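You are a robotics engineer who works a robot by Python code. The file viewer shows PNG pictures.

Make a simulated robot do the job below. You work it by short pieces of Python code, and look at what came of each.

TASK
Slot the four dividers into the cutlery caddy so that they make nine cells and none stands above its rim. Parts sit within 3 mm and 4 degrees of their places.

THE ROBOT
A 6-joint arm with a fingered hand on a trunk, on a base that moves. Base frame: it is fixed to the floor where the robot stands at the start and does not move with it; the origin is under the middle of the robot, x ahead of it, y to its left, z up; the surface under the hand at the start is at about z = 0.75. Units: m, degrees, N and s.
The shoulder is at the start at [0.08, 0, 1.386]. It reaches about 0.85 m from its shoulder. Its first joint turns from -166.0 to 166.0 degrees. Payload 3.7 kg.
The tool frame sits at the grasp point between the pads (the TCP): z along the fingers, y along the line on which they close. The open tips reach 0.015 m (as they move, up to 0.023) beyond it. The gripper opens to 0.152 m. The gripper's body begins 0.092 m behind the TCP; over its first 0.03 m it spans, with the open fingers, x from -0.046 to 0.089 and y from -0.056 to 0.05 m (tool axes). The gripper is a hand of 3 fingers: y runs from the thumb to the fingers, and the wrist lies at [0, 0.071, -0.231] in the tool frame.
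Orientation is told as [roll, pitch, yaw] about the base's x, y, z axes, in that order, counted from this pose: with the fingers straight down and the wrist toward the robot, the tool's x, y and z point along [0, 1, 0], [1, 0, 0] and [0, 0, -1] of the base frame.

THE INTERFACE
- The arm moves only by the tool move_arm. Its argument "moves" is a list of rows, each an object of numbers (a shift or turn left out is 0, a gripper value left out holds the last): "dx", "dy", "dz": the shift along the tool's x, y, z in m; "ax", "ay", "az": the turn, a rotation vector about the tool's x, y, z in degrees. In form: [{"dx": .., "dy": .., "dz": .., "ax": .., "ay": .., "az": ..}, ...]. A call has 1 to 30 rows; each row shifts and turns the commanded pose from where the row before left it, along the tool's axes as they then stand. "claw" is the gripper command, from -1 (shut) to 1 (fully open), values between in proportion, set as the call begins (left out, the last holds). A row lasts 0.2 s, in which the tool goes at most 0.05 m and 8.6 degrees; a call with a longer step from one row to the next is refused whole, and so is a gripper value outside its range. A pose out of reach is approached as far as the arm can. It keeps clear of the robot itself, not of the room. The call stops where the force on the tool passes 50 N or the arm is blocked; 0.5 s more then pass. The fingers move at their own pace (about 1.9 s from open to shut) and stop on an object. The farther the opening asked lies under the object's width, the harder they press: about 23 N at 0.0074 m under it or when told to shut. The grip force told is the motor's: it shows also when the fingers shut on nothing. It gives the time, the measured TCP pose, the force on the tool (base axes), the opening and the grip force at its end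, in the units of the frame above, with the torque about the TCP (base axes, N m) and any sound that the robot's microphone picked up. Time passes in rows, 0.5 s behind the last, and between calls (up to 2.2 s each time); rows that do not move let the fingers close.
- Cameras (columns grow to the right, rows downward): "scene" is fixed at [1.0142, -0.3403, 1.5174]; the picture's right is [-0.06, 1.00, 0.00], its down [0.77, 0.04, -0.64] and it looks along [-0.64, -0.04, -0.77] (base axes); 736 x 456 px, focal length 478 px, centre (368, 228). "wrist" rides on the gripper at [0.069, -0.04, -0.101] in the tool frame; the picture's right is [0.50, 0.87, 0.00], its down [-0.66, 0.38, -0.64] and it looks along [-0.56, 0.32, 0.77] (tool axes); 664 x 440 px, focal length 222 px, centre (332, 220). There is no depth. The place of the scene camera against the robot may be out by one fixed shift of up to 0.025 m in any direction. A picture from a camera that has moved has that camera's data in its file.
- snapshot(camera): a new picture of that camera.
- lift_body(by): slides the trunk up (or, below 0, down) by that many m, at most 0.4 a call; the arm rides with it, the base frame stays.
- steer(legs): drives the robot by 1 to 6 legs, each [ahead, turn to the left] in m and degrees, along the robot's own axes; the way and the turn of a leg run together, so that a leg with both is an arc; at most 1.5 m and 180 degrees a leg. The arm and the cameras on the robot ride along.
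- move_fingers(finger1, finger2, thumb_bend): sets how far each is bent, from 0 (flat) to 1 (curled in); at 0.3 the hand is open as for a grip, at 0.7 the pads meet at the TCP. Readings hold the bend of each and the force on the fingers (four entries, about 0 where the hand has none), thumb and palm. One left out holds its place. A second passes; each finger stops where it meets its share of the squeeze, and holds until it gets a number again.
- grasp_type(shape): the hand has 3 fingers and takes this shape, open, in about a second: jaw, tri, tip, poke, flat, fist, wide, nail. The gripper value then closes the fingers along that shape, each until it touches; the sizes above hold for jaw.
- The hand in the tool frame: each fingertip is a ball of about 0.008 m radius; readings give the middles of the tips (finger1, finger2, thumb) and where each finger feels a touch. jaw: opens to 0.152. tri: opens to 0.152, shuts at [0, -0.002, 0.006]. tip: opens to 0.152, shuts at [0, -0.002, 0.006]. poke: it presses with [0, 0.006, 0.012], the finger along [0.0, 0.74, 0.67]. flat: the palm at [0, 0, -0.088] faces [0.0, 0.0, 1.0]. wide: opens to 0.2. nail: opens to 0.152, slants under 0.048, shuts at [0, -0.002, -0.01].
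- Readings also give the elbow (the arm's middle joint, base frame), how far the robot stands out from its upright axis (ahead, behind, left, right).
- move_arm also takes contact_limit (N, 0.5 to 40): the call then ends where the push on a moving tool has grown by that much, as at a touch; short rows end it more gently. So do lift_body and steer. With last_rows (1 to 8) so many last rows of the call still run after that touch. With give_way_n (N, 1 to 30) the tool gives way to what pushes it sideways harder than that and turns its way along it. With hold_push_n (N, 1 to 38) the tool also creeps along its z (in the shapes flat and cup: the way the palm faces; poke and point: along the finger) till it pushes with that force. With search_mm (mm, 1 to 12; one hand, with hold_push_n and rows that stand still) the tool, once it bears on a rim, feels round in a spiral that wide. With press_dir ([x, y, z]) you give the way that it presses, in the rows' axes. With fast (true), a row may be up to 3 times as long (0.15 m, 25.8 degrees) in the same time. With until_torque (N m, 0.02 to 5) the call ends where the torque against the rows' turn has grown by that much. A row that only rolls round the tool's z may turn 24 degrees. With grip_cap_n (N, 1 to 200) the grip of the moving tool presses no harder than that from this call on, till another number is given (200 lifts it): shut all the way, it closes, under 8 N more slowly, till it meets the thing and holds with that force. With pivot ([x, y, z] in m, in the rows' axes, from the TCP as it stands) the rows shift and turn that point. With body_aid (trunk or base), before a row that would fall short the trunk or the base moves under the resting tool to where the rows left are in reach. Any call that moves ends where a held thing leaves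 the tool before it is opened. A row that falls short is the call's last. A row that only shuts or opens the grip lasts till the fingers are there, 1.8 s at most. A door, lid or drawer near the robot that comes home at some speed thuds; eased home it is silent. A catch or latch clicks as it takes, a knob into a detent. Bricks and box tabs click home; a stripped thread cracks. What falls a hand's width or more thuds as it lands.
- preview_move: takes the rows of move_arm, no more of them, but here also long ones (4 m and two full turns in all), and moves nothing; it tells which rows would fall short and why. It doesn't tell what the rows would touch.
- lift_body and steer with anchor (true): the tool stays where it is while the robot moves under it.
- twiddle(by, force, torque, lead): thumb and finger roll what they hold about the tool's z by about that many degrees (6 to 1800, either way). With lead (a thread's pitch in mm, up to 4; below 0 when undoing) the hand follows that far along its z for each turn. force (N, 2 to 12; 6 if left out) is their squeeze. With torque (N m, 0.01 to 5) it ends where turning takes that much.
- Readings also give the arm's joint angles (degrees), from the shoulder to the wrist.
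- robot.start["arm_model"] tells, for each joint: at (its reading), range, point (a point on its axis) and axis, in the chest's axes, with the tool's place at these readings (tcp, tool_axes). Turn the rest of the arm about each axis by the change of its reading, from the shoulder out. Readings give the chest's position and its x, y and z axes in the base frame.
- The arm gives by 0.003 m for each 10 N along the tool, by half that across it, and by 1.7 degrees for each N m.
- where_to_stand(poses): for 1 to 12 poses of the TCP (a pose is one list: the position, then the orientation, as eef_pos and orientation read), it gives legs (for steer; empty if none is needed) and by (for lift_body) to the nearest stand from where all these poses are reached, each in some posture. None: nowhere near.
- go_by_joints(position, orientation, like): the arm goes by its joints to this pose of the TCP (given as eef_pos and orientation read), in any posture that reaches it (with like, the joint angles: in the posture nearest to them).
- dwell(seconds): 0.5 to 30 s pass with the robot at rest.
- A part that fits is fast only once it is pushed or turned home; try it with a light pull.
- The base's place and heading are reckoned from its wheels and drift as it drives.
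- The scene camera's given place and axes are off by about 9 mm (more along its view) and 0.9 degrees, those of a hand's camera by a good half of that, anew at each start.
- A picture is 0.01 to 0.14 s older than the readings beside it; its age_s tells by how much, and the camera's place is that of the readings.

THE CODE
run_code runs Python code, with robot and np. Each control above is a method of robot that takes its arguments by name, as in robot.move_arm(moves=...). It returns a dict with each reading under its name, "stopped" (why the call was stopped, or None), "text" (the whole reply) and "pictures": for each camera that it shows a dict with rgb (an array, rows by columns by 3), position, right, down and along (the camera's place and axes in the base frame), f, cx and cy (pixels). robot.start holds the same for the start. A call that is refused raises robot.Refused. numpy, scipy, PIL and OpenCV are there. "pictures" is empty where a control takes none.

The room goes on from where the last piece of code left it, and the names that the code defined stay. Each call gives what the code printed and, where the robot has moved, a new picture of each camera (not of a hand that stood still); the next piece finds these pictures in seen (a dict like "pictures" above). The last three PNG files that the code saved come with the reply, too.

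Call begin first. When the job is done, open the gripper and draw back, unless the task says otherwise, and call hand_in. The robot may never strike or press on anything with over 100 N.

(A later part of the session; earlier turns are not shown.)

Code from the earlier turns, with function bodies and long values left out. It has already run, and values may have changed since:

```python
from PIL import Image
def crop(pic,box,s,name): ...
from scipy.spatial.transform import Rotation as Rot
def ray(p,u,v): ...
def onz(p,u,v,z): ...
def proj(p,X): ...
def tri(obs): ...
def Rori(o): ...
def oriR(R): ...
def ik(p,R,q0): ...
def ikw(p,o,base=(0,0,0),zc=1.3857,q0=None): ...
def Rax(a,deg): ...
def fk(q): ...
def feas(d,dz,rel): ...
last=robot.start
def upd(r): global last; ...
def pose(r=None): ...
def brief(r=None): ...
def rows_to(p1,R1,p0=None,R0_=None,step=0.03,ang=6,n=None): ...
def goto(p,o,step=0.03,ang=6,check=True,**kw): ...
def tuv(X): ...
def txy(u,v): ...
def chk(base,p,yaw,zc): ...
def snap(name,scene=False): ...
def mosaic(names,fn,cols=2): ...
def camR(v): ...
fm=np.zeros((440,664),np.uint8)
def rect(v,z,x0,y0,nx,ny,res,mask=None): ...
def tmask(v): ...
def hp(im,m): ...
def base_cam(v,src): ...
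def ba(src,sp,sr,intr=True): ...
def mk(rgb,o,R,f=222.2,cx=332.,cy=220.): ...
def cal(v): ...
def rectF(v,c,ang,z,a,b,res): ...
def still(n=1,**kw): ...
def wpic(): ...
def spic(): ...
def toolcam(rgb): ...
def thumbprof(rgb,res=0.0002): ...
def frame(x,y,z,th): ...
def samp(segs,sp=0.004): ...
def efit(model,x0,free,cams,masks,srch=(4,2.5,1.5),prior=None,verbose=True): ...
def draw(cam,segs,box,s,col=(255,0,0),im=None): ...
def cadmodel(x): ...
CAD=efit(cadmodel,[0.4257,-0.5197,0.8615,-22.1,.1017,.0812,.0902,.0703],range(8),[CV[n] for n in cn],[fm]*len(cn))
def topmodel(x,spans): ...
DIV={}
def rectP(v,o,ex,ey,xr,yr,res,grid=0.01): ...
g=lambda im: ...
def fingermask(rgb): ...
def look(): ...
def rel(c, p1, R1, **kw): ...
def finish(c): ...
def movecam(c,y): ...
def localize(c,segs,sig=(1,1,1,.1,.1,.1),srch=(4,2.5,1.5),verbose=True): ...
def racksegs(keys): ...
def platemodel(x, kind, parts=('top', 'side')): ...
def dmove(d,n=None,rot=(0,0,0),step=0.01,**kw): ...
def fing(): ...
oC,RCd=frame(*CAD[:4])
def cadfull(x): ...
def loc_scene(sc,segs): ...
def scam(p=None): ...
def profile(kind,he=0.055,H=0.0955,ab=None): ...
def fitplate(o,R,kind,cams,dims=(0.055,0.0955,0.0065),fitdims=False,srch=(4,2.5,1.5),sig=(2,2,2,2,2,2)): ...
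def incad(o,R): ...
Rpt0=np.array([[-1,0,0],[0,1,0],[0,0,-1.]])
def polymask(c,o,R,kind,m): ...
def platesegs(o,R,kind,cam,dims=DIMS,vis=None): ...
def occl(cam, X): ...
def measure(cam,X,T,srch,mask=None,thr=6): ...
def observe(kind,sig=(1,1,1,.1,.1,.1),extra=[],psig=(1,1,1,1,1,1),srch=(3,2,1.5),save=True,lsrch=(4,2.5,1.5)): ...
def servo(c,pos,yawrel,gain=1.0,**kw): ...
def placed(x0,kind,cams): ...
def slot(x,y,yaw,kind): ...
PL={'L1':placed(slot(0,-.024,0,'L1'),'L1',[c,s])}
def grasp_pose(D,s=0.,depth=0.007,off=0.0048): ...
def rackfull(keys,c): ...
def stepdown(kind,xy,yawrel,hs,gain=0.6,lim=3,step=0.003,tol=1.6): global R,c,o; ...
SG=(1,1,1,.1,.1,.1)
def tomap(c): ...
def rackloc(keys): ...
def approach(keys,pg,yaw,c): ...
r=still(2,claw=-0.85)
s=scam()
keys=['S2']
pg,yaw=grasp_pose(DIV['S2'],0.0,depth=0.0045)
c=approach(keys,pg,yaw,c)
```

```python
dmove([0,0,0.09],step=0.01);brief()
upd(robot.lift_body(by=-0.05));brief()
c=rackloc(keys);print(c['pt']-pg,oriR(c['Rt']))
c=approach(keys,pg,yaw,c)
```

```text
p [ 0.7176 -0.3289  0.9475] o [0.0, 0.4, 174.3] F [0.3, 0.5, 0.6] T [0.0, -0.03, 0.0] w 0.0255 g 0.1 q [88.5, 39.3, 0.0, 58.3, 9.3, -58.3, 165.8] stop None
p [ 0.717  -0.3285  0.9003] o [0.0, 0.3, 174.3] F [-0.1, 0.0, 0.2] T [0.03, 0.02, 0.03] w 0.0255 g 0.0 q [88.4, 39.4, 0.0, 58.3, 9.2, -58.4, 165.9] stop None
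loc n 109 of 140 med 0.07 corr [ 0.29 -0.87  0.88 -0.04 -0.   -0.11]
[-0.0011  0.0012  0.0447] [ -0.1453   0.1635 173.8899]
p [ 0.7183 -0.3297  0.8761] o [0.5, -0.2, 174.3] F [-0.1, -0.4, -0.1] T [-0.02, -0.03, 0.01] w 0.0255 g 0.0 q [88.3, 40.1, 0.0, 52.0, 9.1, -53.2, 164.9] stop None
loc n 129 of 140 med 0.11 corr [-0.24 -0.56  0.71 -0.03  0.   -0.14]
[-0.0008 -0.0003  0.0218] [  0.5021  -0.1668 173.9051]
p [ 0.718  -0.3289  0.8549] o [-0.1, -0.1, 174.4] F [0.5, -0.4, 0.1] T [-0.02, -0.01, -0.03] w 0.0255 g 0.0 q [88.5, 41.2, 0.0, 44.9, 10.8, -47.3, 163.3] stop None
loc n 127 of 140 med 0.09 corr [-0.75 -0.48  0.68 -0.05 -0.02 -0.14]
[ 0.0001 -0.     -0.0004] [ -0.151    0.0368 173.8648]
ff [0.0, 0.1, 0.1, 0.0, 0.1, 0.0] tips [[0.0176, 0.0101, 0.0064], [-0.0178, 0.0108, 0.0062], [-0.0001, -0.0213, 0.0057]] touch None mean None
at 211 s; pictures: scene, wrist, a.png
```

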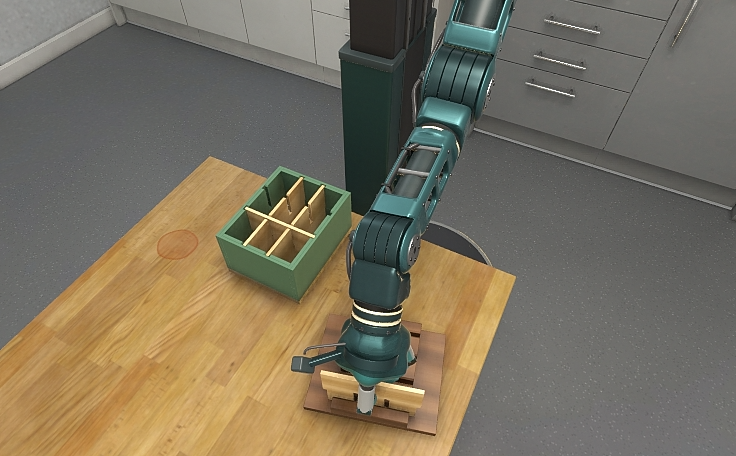

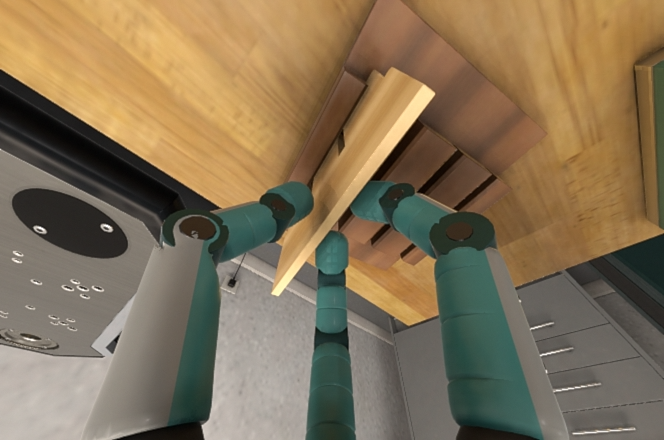

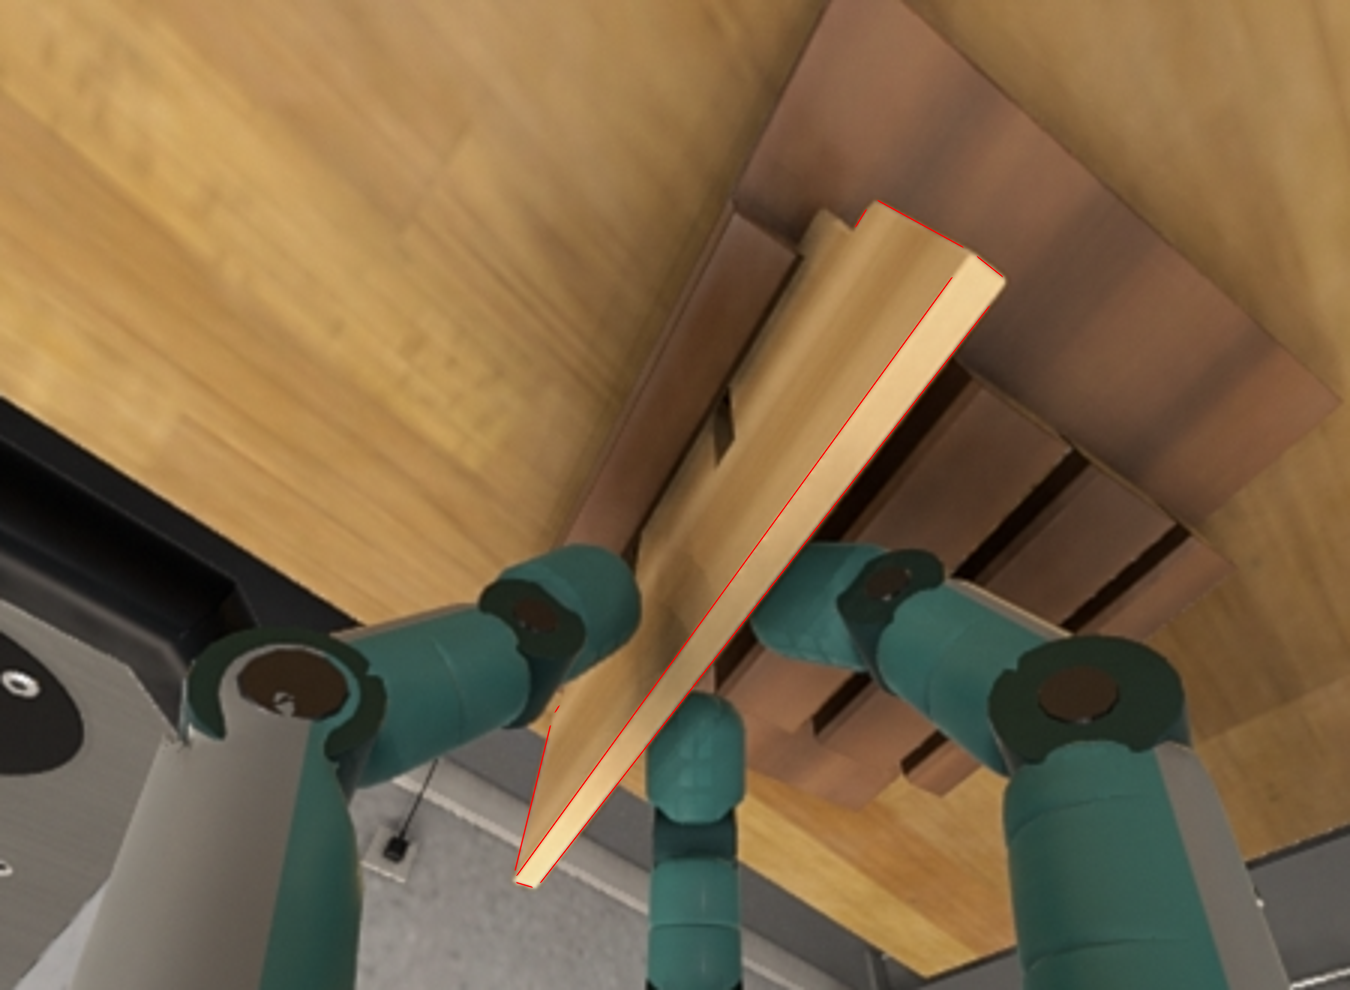

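```python
still(1,claw=-1);still(2);brief();fing()
dmove([0,0,0.012],step=0.004,contact_limit=6);brief();fing()
assert not last['stopped']
dmove([0,0,0.03],step=0.006,contact_limit=6);brief();fing()
b=np.array(last['robot x, y, heading']);hd=np.array([np.cos(np.radians(b[2])),np.sin(np.radians(b[2]))])
for s_ in(0.07,0.09,0.11):
    for z in(0.86,0.98): print(s_,z,*chk((*(b[:2]-hd*s_),b[2]),(*(oC+RCd[:,0]*-0.044)[:2],z),158.5,1.45))
```

```text
p [ 0.718  -0.3288  0.8549] o [-0.1, 0.0, 174.4] F [0.9, 0.1, 0.5] T [-0.01, 0.0, -0.02] w 0.0077 g 23.4 q [88.5, 41.1, 0.0, 45.1, 10.8, -47.3, 163.3] stop None
ff [0.1, 22.8, 0.1, 0.1, 23.1, 0.0] tips [[0.0056, 0.0027, 0.0029], [-0.0043, 0.0034, 0.0046], [-0.0003, -0.0137, 0.0064]] touch [None, [-0.003, 0.0, 0.0055], [0.0004, -0.0077, 0.0049]] mean [0.13, -0.06, -0.06]
p [ 0.7181 -0.3297  0.8665] o [-0.1, 0.0, 174.4] F [0.3, -0.8, -1.0] T [-0.02, -0.04, 0.03] w 0.0077 g 23.1 q [88.6, 40.4, 0.0, 49.1, 10.3, -50.5, 164.0] stop None
ff [0.1, 23.6, 0.1, 0.0, 23.3, 0.0] tips [[0.0056, 0.0027, 0.0029], [-0.0043, 0.0034, 0.0046], [-0.0003, -0.0137, 0.0064]] touch [None, [-0.0031, -0.0001, 0.0054], [0.0003, -0.0081, 0.0063]] mean None
p [ 0.7187 -0.329   0.8963] o [-0.1, 0.0, 174.3] F [0.8, -0.4, -0.3] T [0.0, -0.01, 0.0] w 0.0077 g 23.4 q [88.5, 39.8, 0.0, 56.8, 9.4, -57.4, 165.6] stop None
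ff [0.0, 0.0, 0.1, 0.0, 23.5, 0.0] tips [[0.0056, 0.0027, 0.0029], [-0.0043, 0.0034, 0.0046], [-0.0003, -0.0137, 0.0064]] touch [None, None, [0.0005, -0.0076, 0.0065]] mean None
0.07 0.86 d 0.363 bearing -118 rel -154 [  6.   1.  93.  23. -60. 142.]
0.07 0.98 d 0.363 bearing -118 rel -154 [  6.   4. 116.  20. -85. 152.]
0.09 0.86 d 0.354 bearing -115 rel -157 [  6.  -1.  95.  21. -59. 146.]
0.09 0.98 d 0.354 bearing -115 rel -157 [  6.   2. 118.  18. -84. 155.]
0.11 0.86 d 0.346 bearing -112 rel -160 [  5.  -3.  97.  19. -58. 150.]
0.11 0.98 d 0.346 bearing -112 rel -160 [  5.   0. 120.  16. -83. 158.]
at 216 s; pictures: scene, wrist
```

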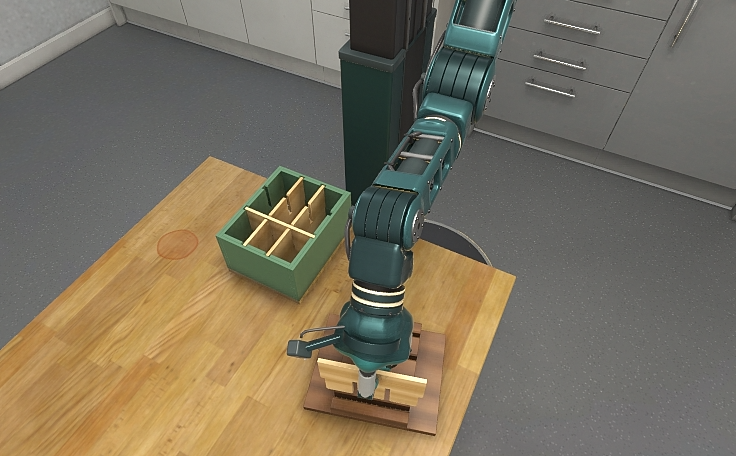

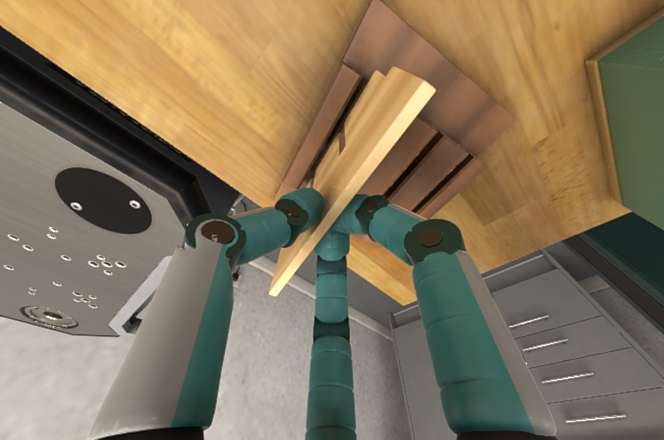

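```python
dmove([0,0,0.045],step=0.012);upd(robot.lift_body(by=0.05));brief()
goto([0.50,-0.41,0.99],(0,0,163),step=0.02,ang=4);brief()
r=upd(robot.steer(legs=[[-0.11,0]]));print(r['robot x, y, heading'],r['stopped']);brief();fing()
t=oC+RCd@np.array([-0.044,0,0]);t[2]=0.985
goto(t+[0,0.002,0],(0,0,CAD[3]+180+0.3),step=0.02,ang=4);brief()
print(robot.preview_move(moves=[dict(dz=0.032)]*4)['text'])
dmove([0,0,-0.012],step=0.004);fing()
hand={'o':np.array([0,-0.0058,-0.0049]),'R':Rpt0@Rot.from_euler('xyz',[0.6,0,-0.8],degrees=True).as_matrix()}
c,o,R=observe('S2',sig=(2,2,1,.1,.1,.3),psig=(2,2,2,2,2,2),srch=(6,4,2.5,1.5),lsrch=(4,3,2,1.5))
```

```text
p [ 0.7178 -0.3299  0.9903] o [-0.1, -0.1, 174.4] F [0.1, -0.4, -0.7] T [0.02, 0.0, -0.05] w 0.0077 g 22.6 q [88.7, 40.4, 0.0, 65.2, 8.7, -66.5, 167.0] stop None
p [ 0.4994 -0.4116  0.9898] o [-0.1, 0.3, 163.1] F [1.0, 0.0, -0.6] T [-0.02, -0.03, 0.05] w 0.0077 g 23.4 q [110.6, 13.8, 0.0, 111.3, 14.8, -87.3, 161.5] stop None
[0.0965, -0.3479, 70.8] None
p [ 0.4632 -0.5177  0.9898] o [-0.3, 0.2, 163.2] F [-0.7, -0.8, -0.2] T [0.03, -0.03, -0.01] w 0.0077 g 23.2 q [110.6, 13.8, 0.0, 111.3, 14.7, -87.3, 161.5] stop None
ff [0.1, 0.1, 0.0, 0.0, 23.4, 0.0] tips [[0.0056, 0.0027, 0.0029], [-0.0043, 0.0034, 0.0046], [-0.0003, -0.0137, 0.0064]] touch [None, None, [0.0, -0.0095, 0.0055]] mean None
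p [ 0.3833 -0.5002  0.9833] o [0.1, -0.1, 158.5] F [-0.4, 1.0, -0.1] T [0.0, -0.03, 0.02] w 0.0077 g 22.4 q [117.3, 2.9, 0.0, 125.0, 15.6, -90.7, 160.5] stop None
every row is in reach
fingertips at the last pose, as now bent (base frame): [[0.381, -0.504, 0.854], [0.385, -0.494, 0.852], [0.398, -0.505, 0.851]]
ff [0.0, 0.0, 0.0, 0.0, 23.3, 0.0] tips [[0.0056, 0.0027, 0.0029], [-0.0043, 0.0034, 0.0046], [-0.0003, -0.0137, 0.0064]] touch [None, None, [0.0003, -0.0091, 0.0058]] mean None
loc n 126 of 252 med 0.07 corr [-0.02 -0.71  0.53  0.01 -0.02 -0.01]
plate [(146, np.float64(0.17)), (170, np.float64(0.14))] corr [-0.91 -0.44  0.79  0.73 -0.01  0.41 -0.    0.   -0.  ] sd [0.08 0.11 0.26 0.08 0.15 0.07 0.   0.   0.  ]
  in caddy [-37.56   0.34 115.4 ] [ 1.45  0.06 89.6 ] | hand [ 0.9 -6.2 -5.7] [ 1.33 -0.01 -0.39]
at 225 s; pictures: scene, wrist, a.png
```

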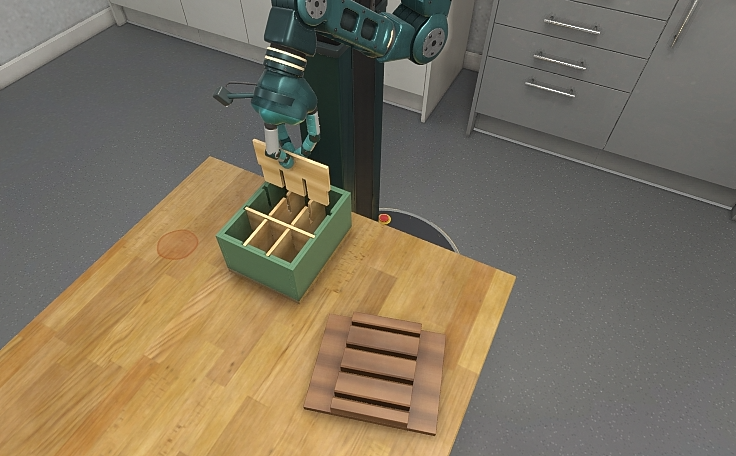

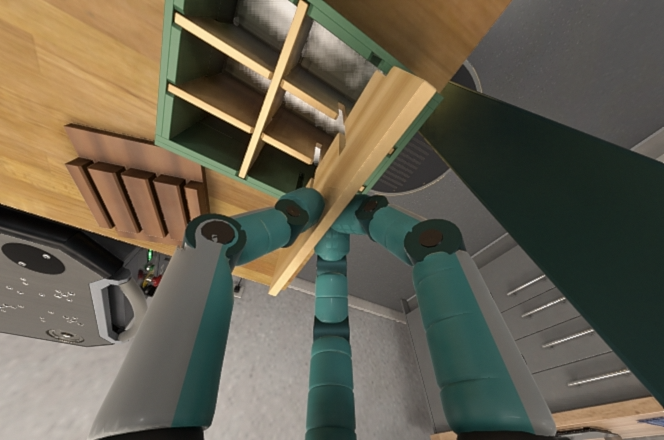

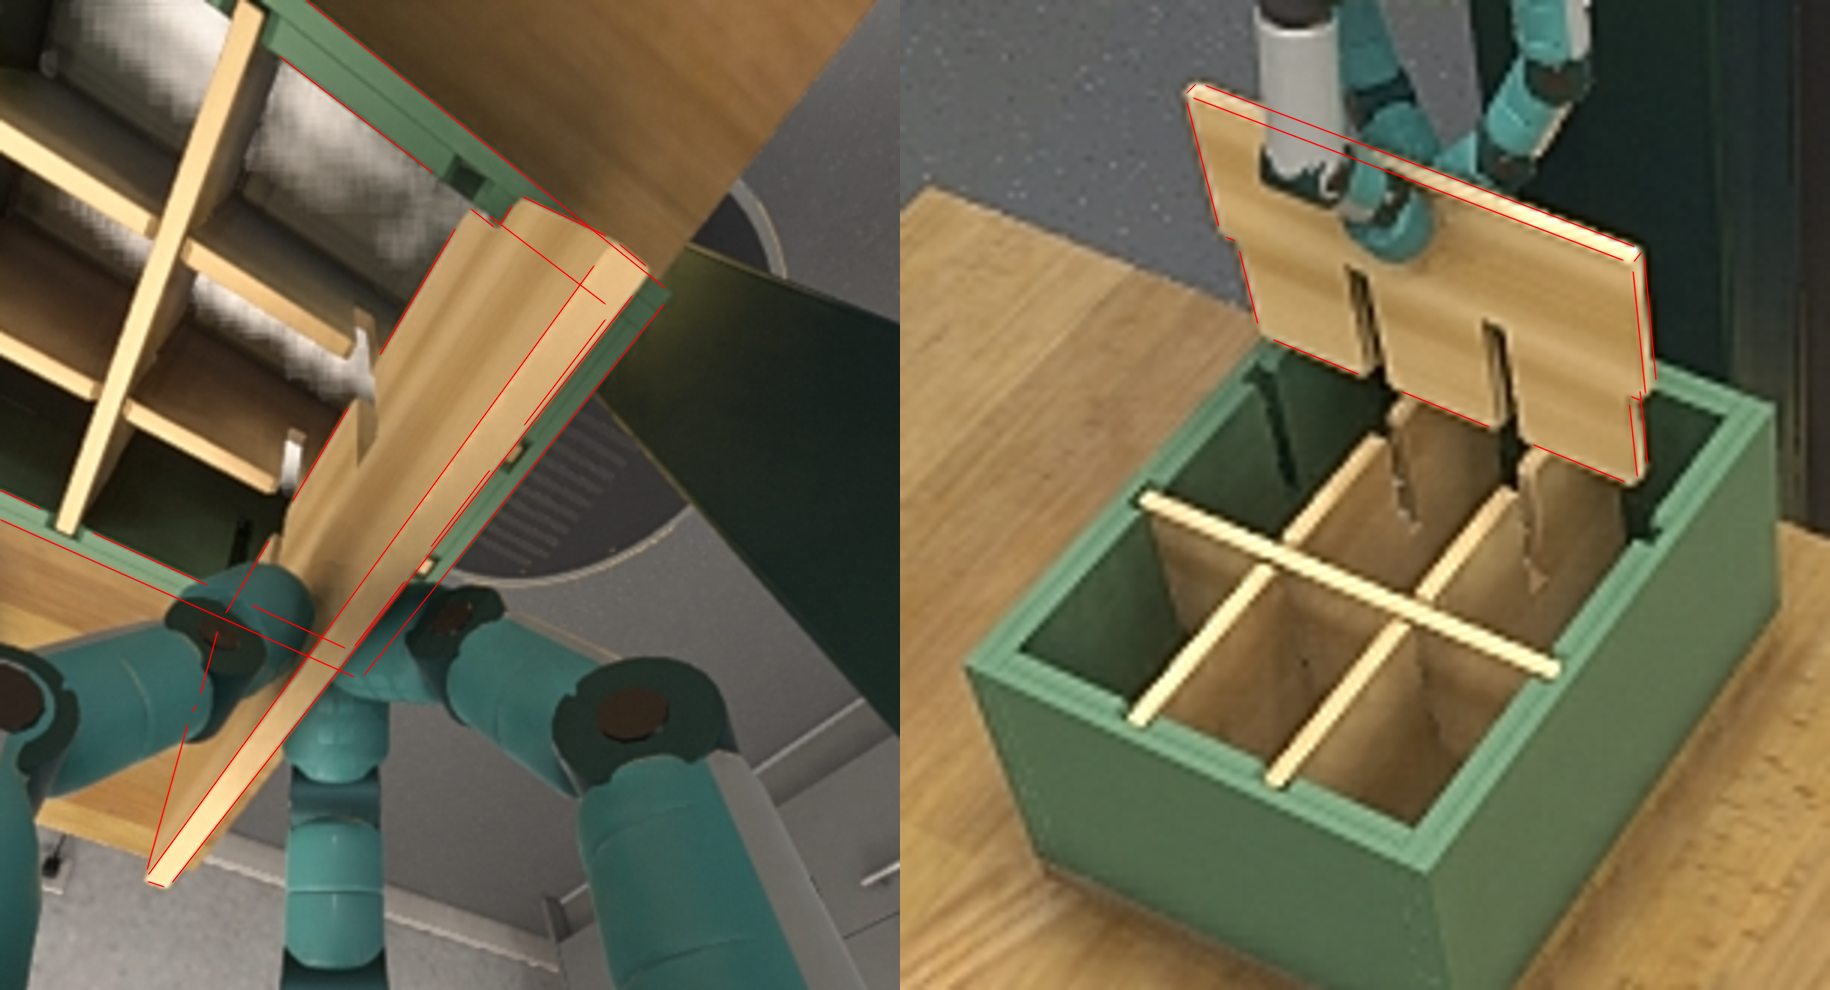

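```python
servo(c,(-38,0,106),90,gain=0.85,step=0.004);c,o,R=observe('S2',sig=SG)
if stepdown('S2',(-38,0),90,[100,86,62],gain=0.6,lim=3.5):
    stepdown('S2',(-38,0),90,[50,36],gain=0.5,lim=4)
fing()
```

```text
p [ 0.3843 -0.5005  0.9628] o [-0.1, 1.1, 158.6] F [-0.3, 0.0, 0.0] T [-0.01, 0.02, 0.0] w 0.0077 g 22.3 q [117.9, 0.3, 0.0, 122.5, 16.8, -84.9, 158.5] stop None
loc n 122 of 252 med 0.09 corr [ 0.04 -0.15  0.7   0.02 -0.04  0.11]
plate [(148, np.float64(0.17)), (170, np.float64(0.19))] corr [-0.03  0.04 -0.09 -0.01 -0.04 -0.03 -0.    0.   -0.  ] sd [0.08 0.11 0.26 0.08 0.14 0.07 0.   0.   0.  ]
  in caddy [-38.65   0.66 105.5 ] [ 0.15 -0.15 89.72] | hand [ 0.9 -6.2 -5.6] [ 1.32 -0.05 -0.42]
p [ 0.3844 -0.5006  0.9572] o [0.2, 1.1, 158.7] F [-0.1, 0.2, -0.5] T [0.05, 0.02, 0.04] w 0.0077 g 22.8 q [117.8, -0.1, 0.0, 121.6, 16.6, -83.5, 158.1] stop None
loc n 136 of 252 med 0.08 corr [ 0.39  0.12  0.12  0.02 -0.02  0.04]
plate [(143, np.float64(0.15)), (167, np.float64(0.16))] corr [ 0.01  0.04 -0.12 -0.01  0.06  0.   -0.    0.   -0.  ] sd [0.08 0.11 0.27 0.08 0.15 0.07 0.   0.   0.  ]
  in caddy [-38.16   0.32 100.2 ] [-0.    0.09 89.75] | hand [ 0.9 -6.2 -5.5] [ 1.31  0.01 -0.42]
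p [ 0.387  -0.5008  0.9429] o [0.4, 1.3, 159.2] F [0.0, -0.4, -0.9] T [-0.01, -0.01, -0.02] w 0.0077 g 23.4 q [117.6, -1.0, 0.0, 119.2, 16.8, -80.3, 156.7] stop None
loc n 131 of 252 med 0.07 corr [ 0.39 -0.38  0.54  0.01 -0.02 -0.03]
plate [(144, np.float64(0.13)), (166, np.float64(0.17))] corr [ 0.02 -0.06  0.16  0.05  0.06 -0.   -0.    0.   -0.  ] sd [0.08 0.12 0.27 0.08 0.13 0.07 0.   0.   0.  ]
  in caddy [-36.71   0.66  86.24] [ 0.    0.44 90.28] | hand [ 0.9 -6.2 -5.6] [ 1.35  0.07 -0.42]
p [ 0.386  -0.4994  0.9201] o [-0.3, 1.5, 159.3] F [-0.1, 0.3, -1.4] T [0.0, 0.02, -0.03] w 0.0077 g 22.5 q [118.1, -2.2, 0.0, 115.2, 18.0, -75.4, 155.0] stop None
loc n 126 of 252 med 0.13 corr [ 0.59 -0.36  0.59  0.03 -0.06  0.1 ]
plate [(142, np.float64(0.15)), (151, np.float64(0.15))] corr [-0.07  0.01 -0.03 -0.03 -0.12 -0.17 -0.    0.    0.  ] sd [0.08 0.11 0.24 0.09 0.11 0.07 0.   0.   0.  ]
  in caddy [-36.9    0.79  62.63] [-0.21 -0.36 90.04] | hand [ 1.  -6.2 -5.6] [ 1.32 -0.05 -0.59]
p [ 0.3851 -0.4997  0.9062] o [0.0, 0.9, 158.6] F [0.7, -0.8, -0.6] T [-0.02, 0.0, 0.02] w 0.0077 g 23.1 q [118.0, -2.8, 0.0, 113.1, 17.6, -73.0, 154.6] stop None
loc n 119 of 252 med 0.14 corr [-0.29 -0.8   0.32 -0.01 -0.01  0.01]
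plate [(123, np.float64(0.14)), (142, np.float64(0.09))] corr [ 0.02 -0.01  0.22 -0.23 -0.08  0.37 -0.    0.   -0.  ] sd [0.09 0.11 0.24 0.09 0.16 0.08 0.   0.   0.  ]
  in caddy [-38.56   0.01  49.99] [ 0.06 -0.25 89.97] | hand [ 1.  -6.2 -5.8] [ 1.1  -0.14 -0.23]
p [ 0.3848 -0.5005  0.8921] o [0.4, 1.1, 158.7] F [0.7, -0.2, -0.7] T [0.04, 0.05, -0.01] w 0.0077 g 22.7 q [117.5, -3.3, 0.0, 110.4, 17.3, -69.6, 153.8] stop None
loc n 101 of 252 med 0.11 corr [ 0.33 -0.07  0.17  0.01  0.    0.07]
plate [(121, np.float64(0.14)), (120, np.float64(0.09))] corr [-0.01 -0.04 -0.12  0.33 -0.03 -0.13 -0.   -0.   -0.  ] sd [0.09 0.12 0.28 0.1  0.2  0.09 0.   0.   0.  ]
  in caddy [-37.42   0.48  35.71] [ 0.16  0.18 89.84] | hand [ 1.  -6.3 -5.7] [ 1.43 -0.17 -0.35]
ff [0.0, 0.0, 0.0, 0.0, 23.5, 0.0] tips [[0.0056, 0.0027, 0.0029], [-0.0043, 0.0034, 0.0046], [-0.0003, -0.0137, 0.0064]] touch [None, None, [-0.0003, -0.0097, 0.0062]] mean None
at 234 s; pictures: scene, wrist, a.png
```

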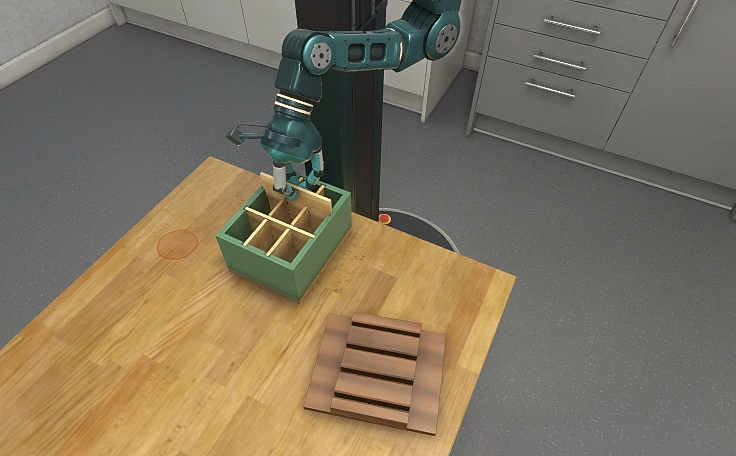

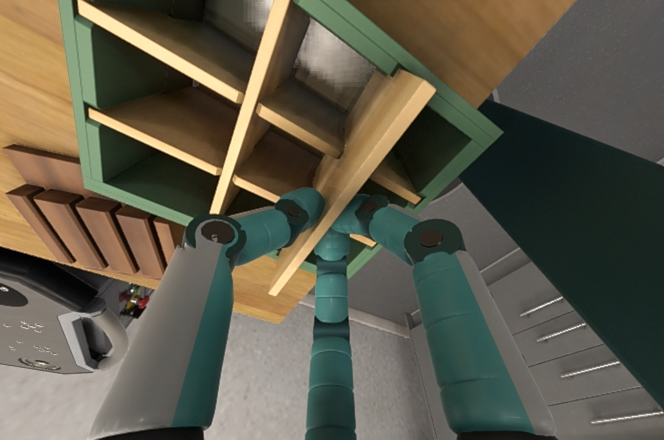

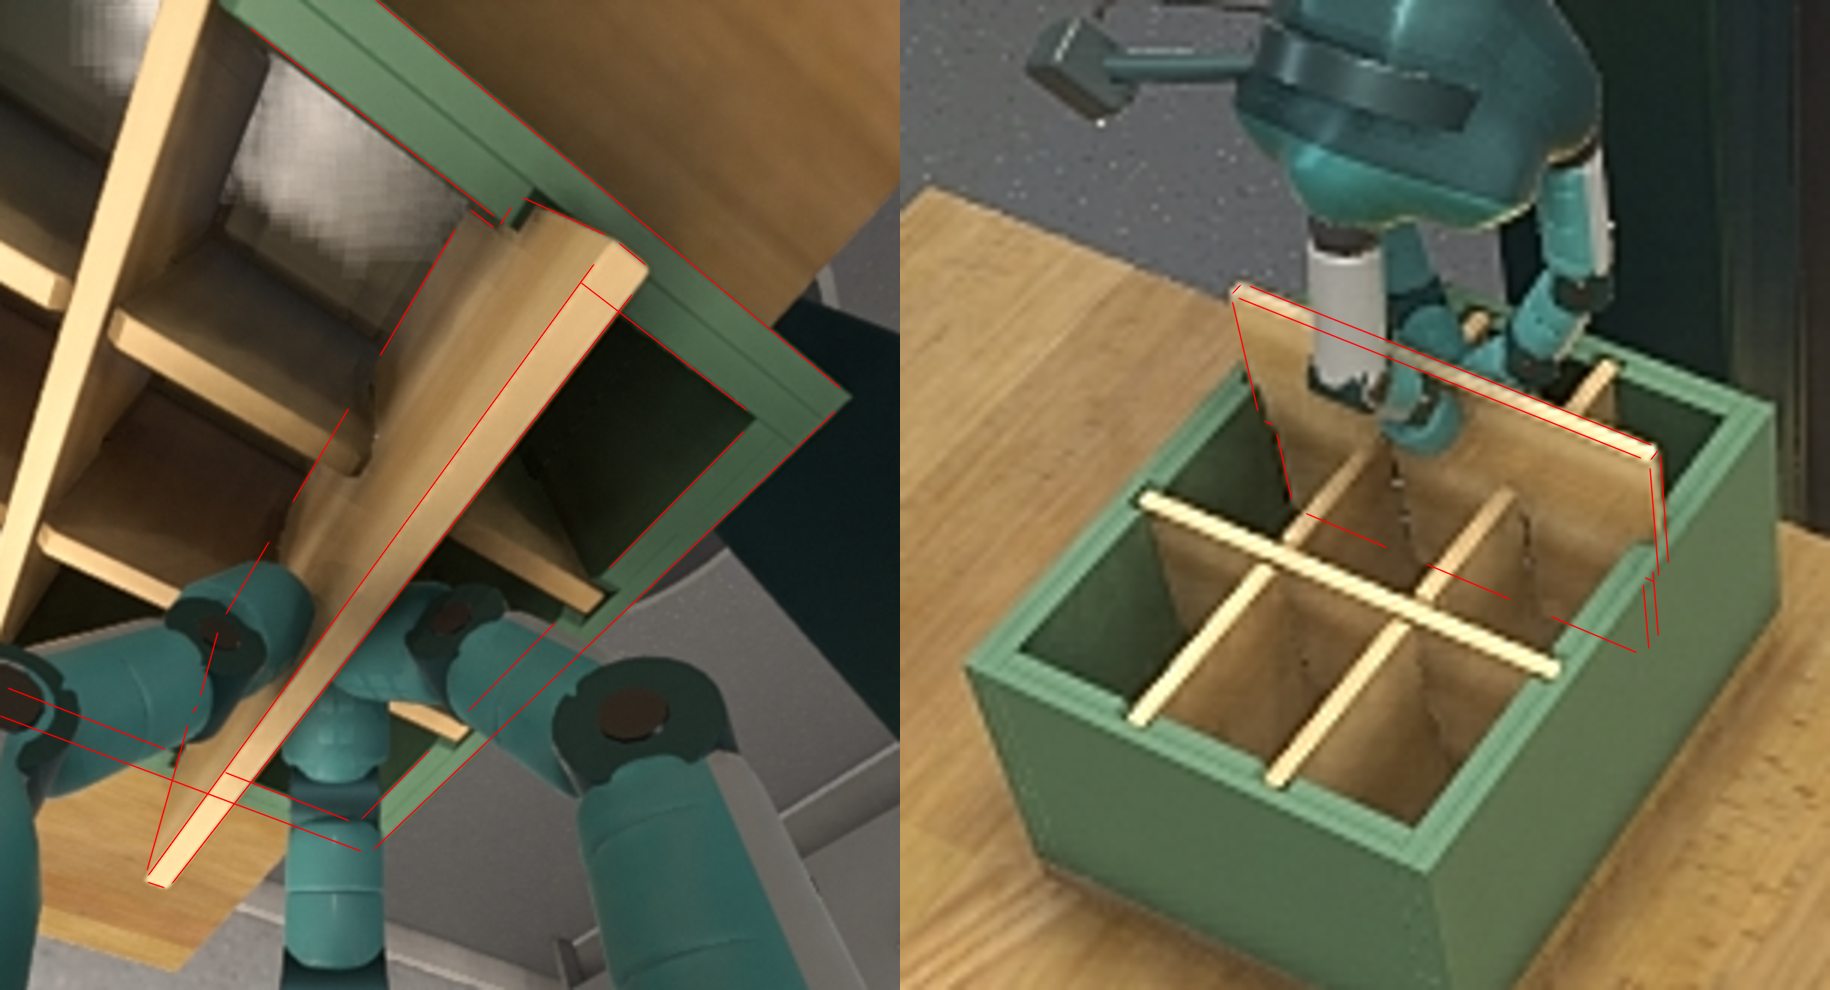

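```python
ok=stepdown('S2',(-38,0),90,[19,7.5],gain=0.5,lim=4);fing();print(last['bend'])
if ok:
    r=upd(robot.move_fingers(thumb_bend=0.61));print(r['text'])
```

```text
p [ 0.3845 -0.5008  0.8754] o [0.4, 1.1, 158.7] F [0.5, 0.8, -0.5] T [-0.01, 0.03, 0.0] w 0.0077 g 23.0 q [117.6, -3.8, 0.0, 107.1, 17.8, -66.0, 152.5] stop None
loc n 113 of 252 med 0.14 corr [ 0.91 -0.73  1.14 -0.   -0.02  0.13]
plate [(111, np.float64(0.11)), (113, np.float64(0.09))] corr [ 0.    0.03 -0.01 -0.01 -0.03 -0.17 -0.    0.   -0.  ] sd [0.1  0.13 0.31 0.12 0.26 0.11 0.   0.   0.  ]
  in caddy [-37.94   0.53  18.24] [ 0.26  0.17 89.67] | hand [ 1.  -6.2 -5.7] [ 1.42 -0.19 -0.52]
p [ 0.3862 -0.5005  0.8648] o [0.1, 1.6, 159.3] F [0.4, 0.3, 0.3] T [0.0, 0.01, 0.0] w 0.0077 g 23.2 q [117.9, -4.0, 0.0, 104.9, 19.1, -63.7, 150.8] stop None
loc n 115 of 252 med 0.12 corr [ 0.95  0.19  0.35  0.01 -0.02  0.09]
plate [(105, np.float64(0.1)), (94, np.float64(0.09))] corr [-0.08 -0.03  0.02  0.11  0.15 -0.17 -0.    0.   -0.  ] sd [0.11 0.14 0.33 0.14 0.29 0.12 0.   0.   0.  ]
  in caddy [-37.31   0.67   8.02] [-0.01  0.08 90.03] | hand [ 1.  -6.3 -5.7] [ 1.53 -0.04 -0.69]
ff [0.1, 0.0, 0.1, 0.0, 23.5, 0.1] tips [[0.0056, 0.0027, 0.0029], [-0.0043, 0.0034, 0.0046], [-0.0003, -0.0137, 0.0064]] touch [None, None, [-0.0006, -0.009, 0.0061]] mean None
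[0.72, 0.71, 0.67]
time_s: 237.9
eef_pos: [0.3847, -0.4998, 0.8645]
orientation: [0.1, 1.6, 159.3]
contact_force: [-3.6, 1.1, -0.4]
mean force: [-1.96, 1.25, -0.27]
wrist_torque: [0.04, 0.03, -0.02]
gripper_width: 0.0144
grasp_force: 0.0
shape: fingers
bend: [0.72, 0.72, 0.61]
finger forces: [0.0, 0.0, 0.1, 0.0, 0.0, 0.0]
fingertips: [[0.0054, 0.0023, 0.0023], [-0.0051, 0.0027, 0.0038], [0.0005, -0.0257, 0.0059]]
joint angles: [118.0, -4.1, 0.0, 105.0, 19.1, -63.8, 150.8]
elbow: [0.1349, -0.2808, 1.0775]
trunk travel left (down, up): [-0.781, 0.059]
robot x, y, heading: [0.0965, -0.3479, 70.8]
stands out: [0.268, 0.268, 0.304, 0.387]
chest position: [0.0994, -0.3462, 1.4206]
chest axes: [[0.3295, 0.9442, 0.0], [-0.9442, 0.3295, -0.0005], [-0.0004, 0.0002, 1.0]]
at 238 s; pictures: scene, wrist, a.png
```

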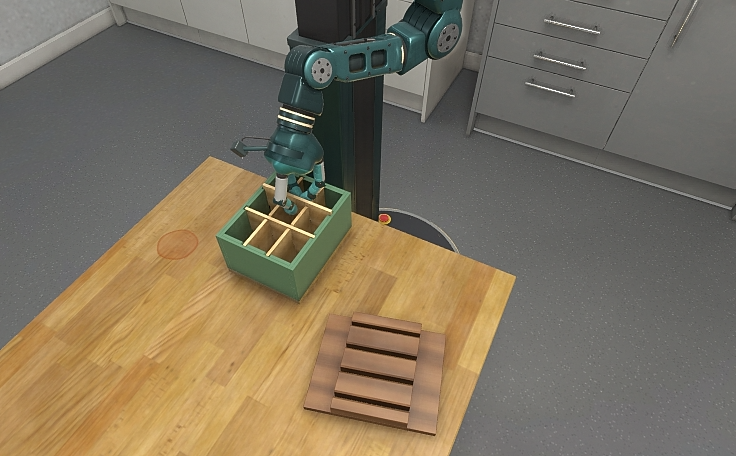

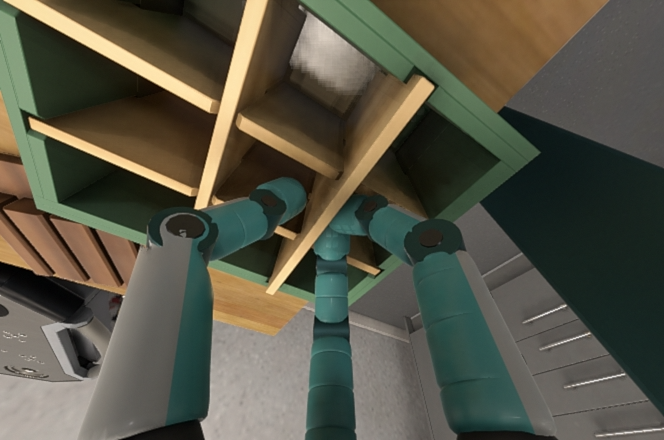

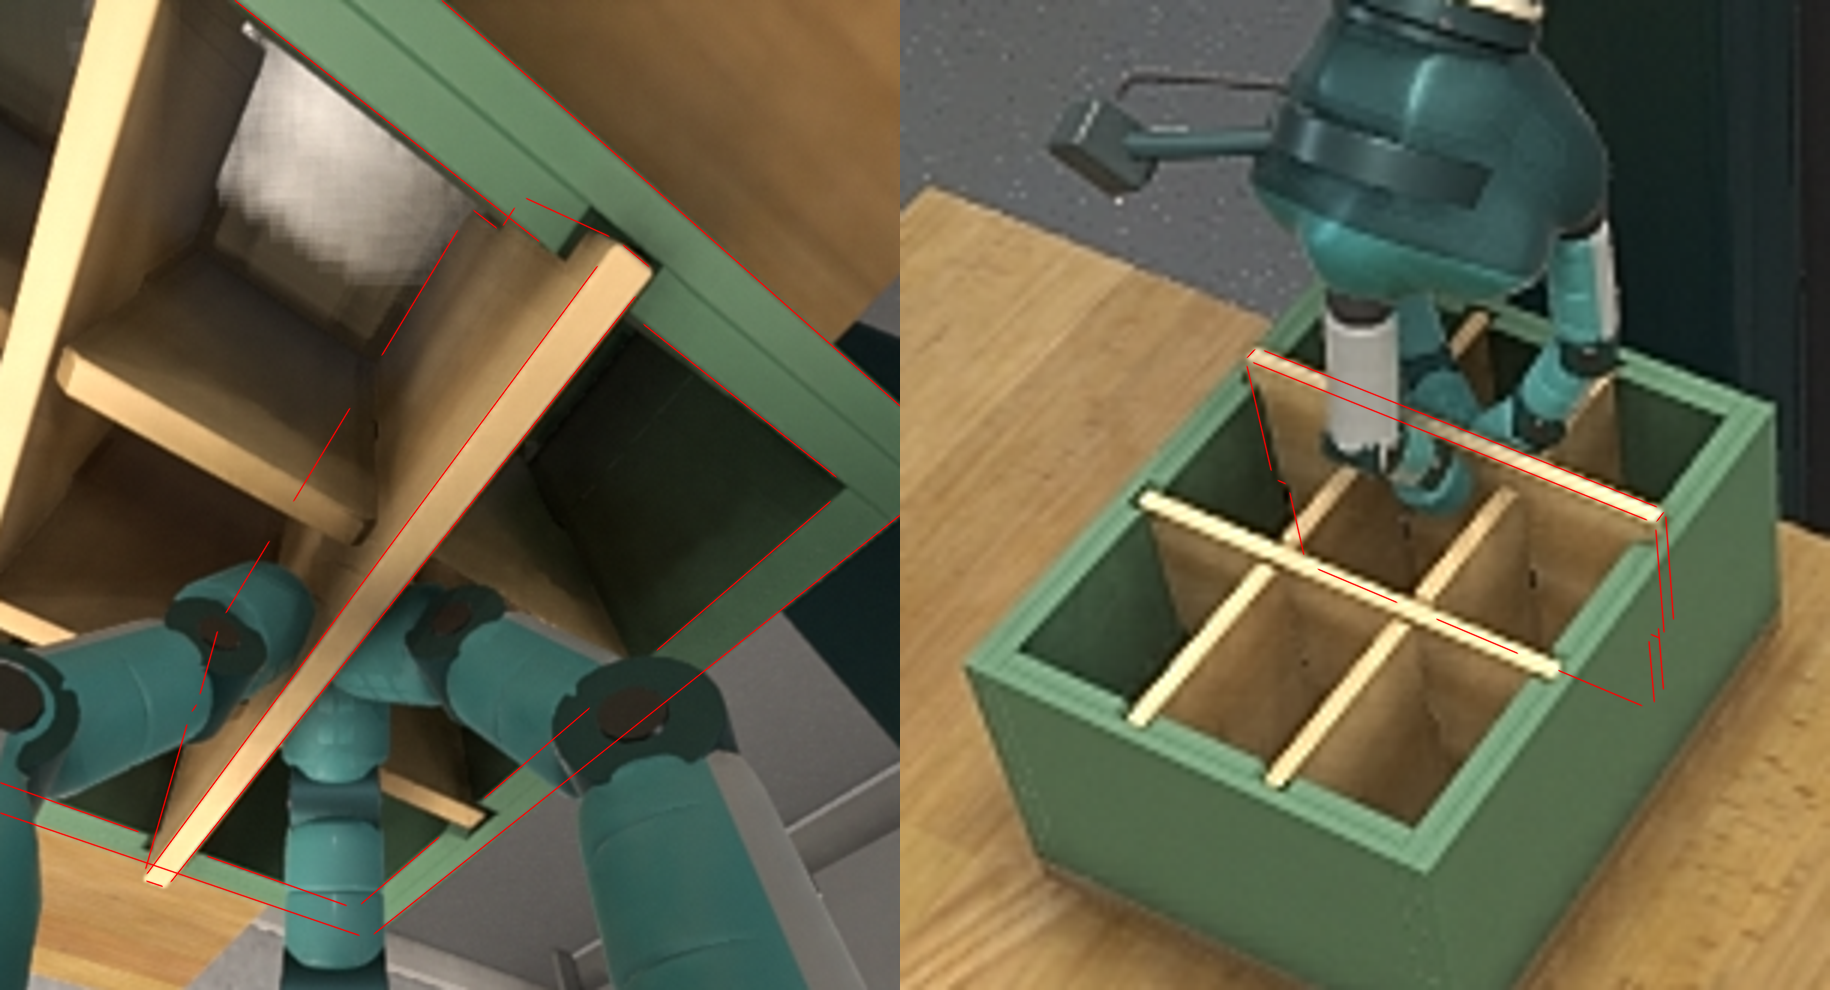

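```python
r=upd(robot.move_arm(moves=[dict(dy=0.001)]*4+[dict(dx=0.)]*2));brief();fing()
a=look();crop(a,(150,0,560,330),3,'a.png')
dmove([0,0,0.025],step=0.004,contact_limit=4);brief();fing()
```

```text
p [ 0.3804 -0.4996  0.8646] o [0.1, 1.7, 159.3] F [-0.1, 0.5, -0.4] T [0.01, 0.0, 0.0] w 0.0143 g 0.1 q [118.5, -4.7, 0.0, 105.6, 19.5, -63.8, 150.3] stop None
ff [0.0, 0.0, 0.1, 0.1, 0.1, 0.0] tips [[0.0054, 0.0023, 0.0023], [-0.0037, 0.0025, 0.0042], [0.0005, -0.0257, 0.0059]] touch None mean [-0.44, -0.25, -0.16]
p [ 0.3814 -0.4998  0.8909] o [0.2, 1.7, 159.3] F [-0.3, 0.6, -0.6] T [0.04, -0.01, 0.01] w 0.0143 g 0.1 q [118.4, -4.2, 0.0, 110.9, 18.6, -69.2, 152.4] stop None
ff [0.0, 0.0, 0.0, 0.0, 0.0, 0.1] tips [[0.0054, 0.0023, 0.0023], [-0.0037, 0.0025, 0.0042], [0.0005, -0.0257, 0.0059]] touch None mean None
at 241 s; pictures: scene, wrist, a.png
```

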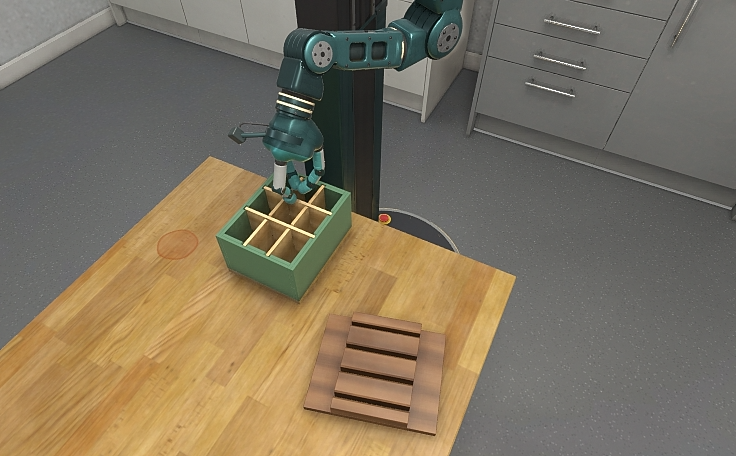

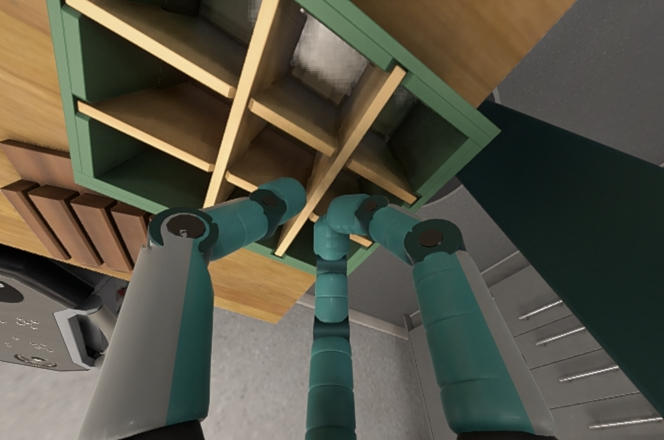

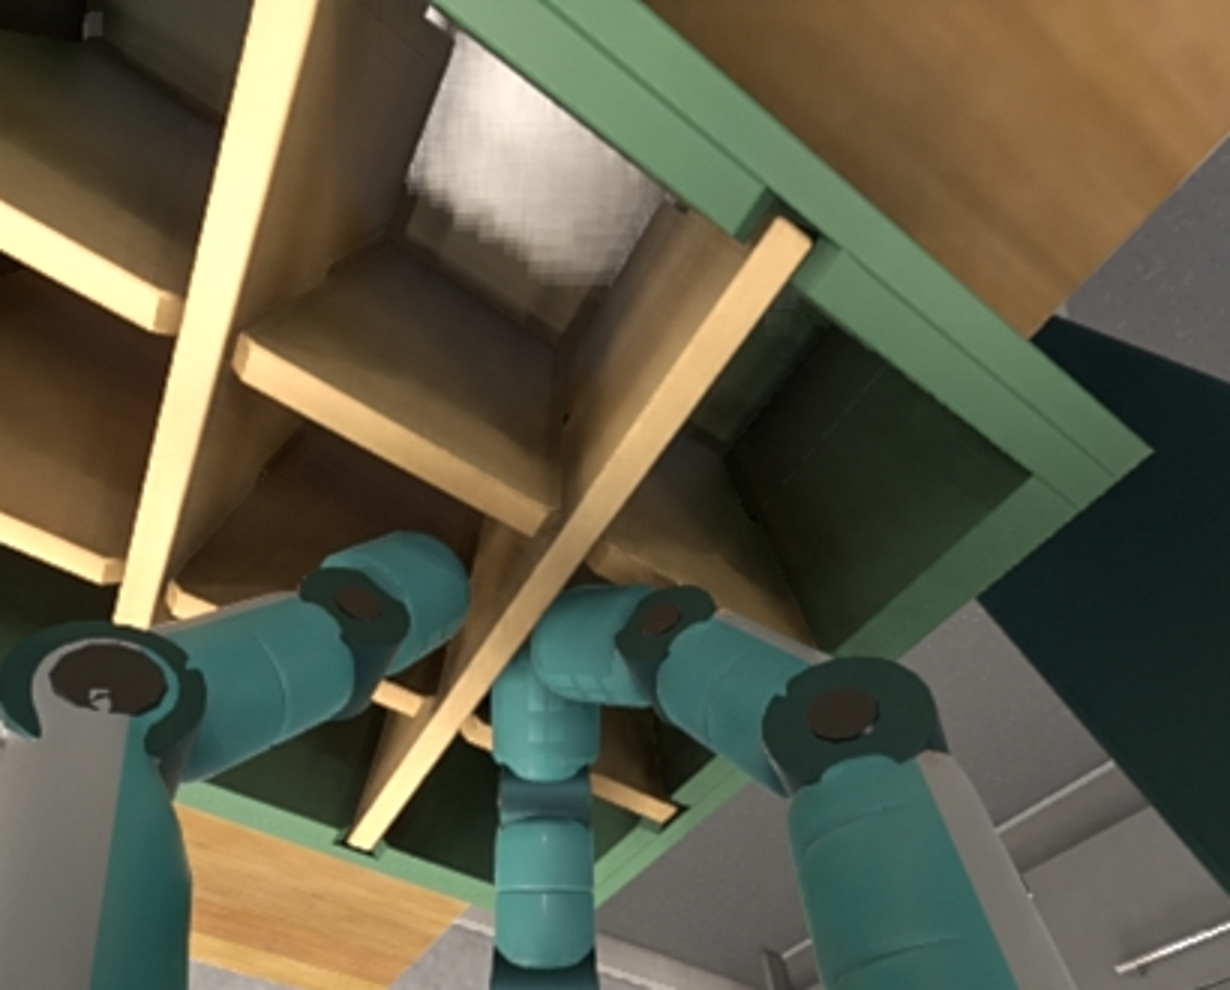

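```python
dmove([0,0,0.06],step=0.015);upd(robot.grasp_type(shape='jaw'));still(1,claw=1);brief()
cams=[]
for d,z,yw in(((0.0,0.0),0.945,160),((0.02,0.015),0.955,-170),((0.04,0.0),0.96,-148),((-0.02,-0.02),0.95,175)):
    t=oC+RCd@np.array([*d,0]);t[2]=z
    goto(t,(0,0,yw));upd(robot.dwell(seconds=0.5))
    c=tomap(look());c['mask']=fm;cams.append(localize(c,cadmodel(CAD)))
s=scam();s['mask']=None
for k,a in(('L1',(0,-.024,0)),('L2',(0,.024,180)),('S1',(.022,0,90)),('S2',(-.038,0,90))): PL[k]=placed(slot(*a,k),k,cams)
print('caddy in scene camera now vs start');x=efit(cadmodel,CAD,[0,1,3],[s],[None],srch=(1.5,1.25));print((x-CAD)[:4])
Image.fromarray(rectF(cams[0],oC,CAD[3],0.862,0.11,0.09,0.0002)).save('a.png')
```

```text
p [ 0.3795 -0.5009  0.9501] o [0.1, 1.7, 159.3] F [0.3, 0.3, 0.2] T [-0.02, 0.03, -0.03] w 0.1505 g 0.1 q [118.6, -1.3, 0.0, 121.3, 17.7, -81.9, 156.4] stop None
loc n 218 of 252 med 0.1 corr [-0.13 -2.05  0.26 -0.01 -0.05  0.03]
loc n 239 of 252 med 0.11 corr [-0.6  -0.03 -0.44 -0.01 -0.03  0.08]
loc n 252 of 252 med 0.1 corr [ 1.28  0.26  1.01  0.02 -0.04  0.08]
loc n 200 of 252 med 0.1 corr [ 0.99  0.75 -1.38  0.   -0.01 -0.06]
L1 in caddy [ -0.13 -23.53  -1.24] yaw 0.06 pitch -0.1
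L2 in caddy [-0.17 24.44 -1.36] yaw 179.96 pitch 0.08
S1 in caddy [21.95  0.65 -1.66] yaw 90.02 pitch 0.0
S2 in caddy [-38.42   0.33  -1.34] yaw 90.1 pitch 0.19
caddy in scene camera now vs start
fit n 243 med 0.03 [  0.4259  -0.5209   0.863  -21.83     0.1009   0.0809   0.0899   0.0699]
[ 0.0002 -0.0004  0.     -0.0141]
at 252 s; pictures: scene, wrist, a.png
```

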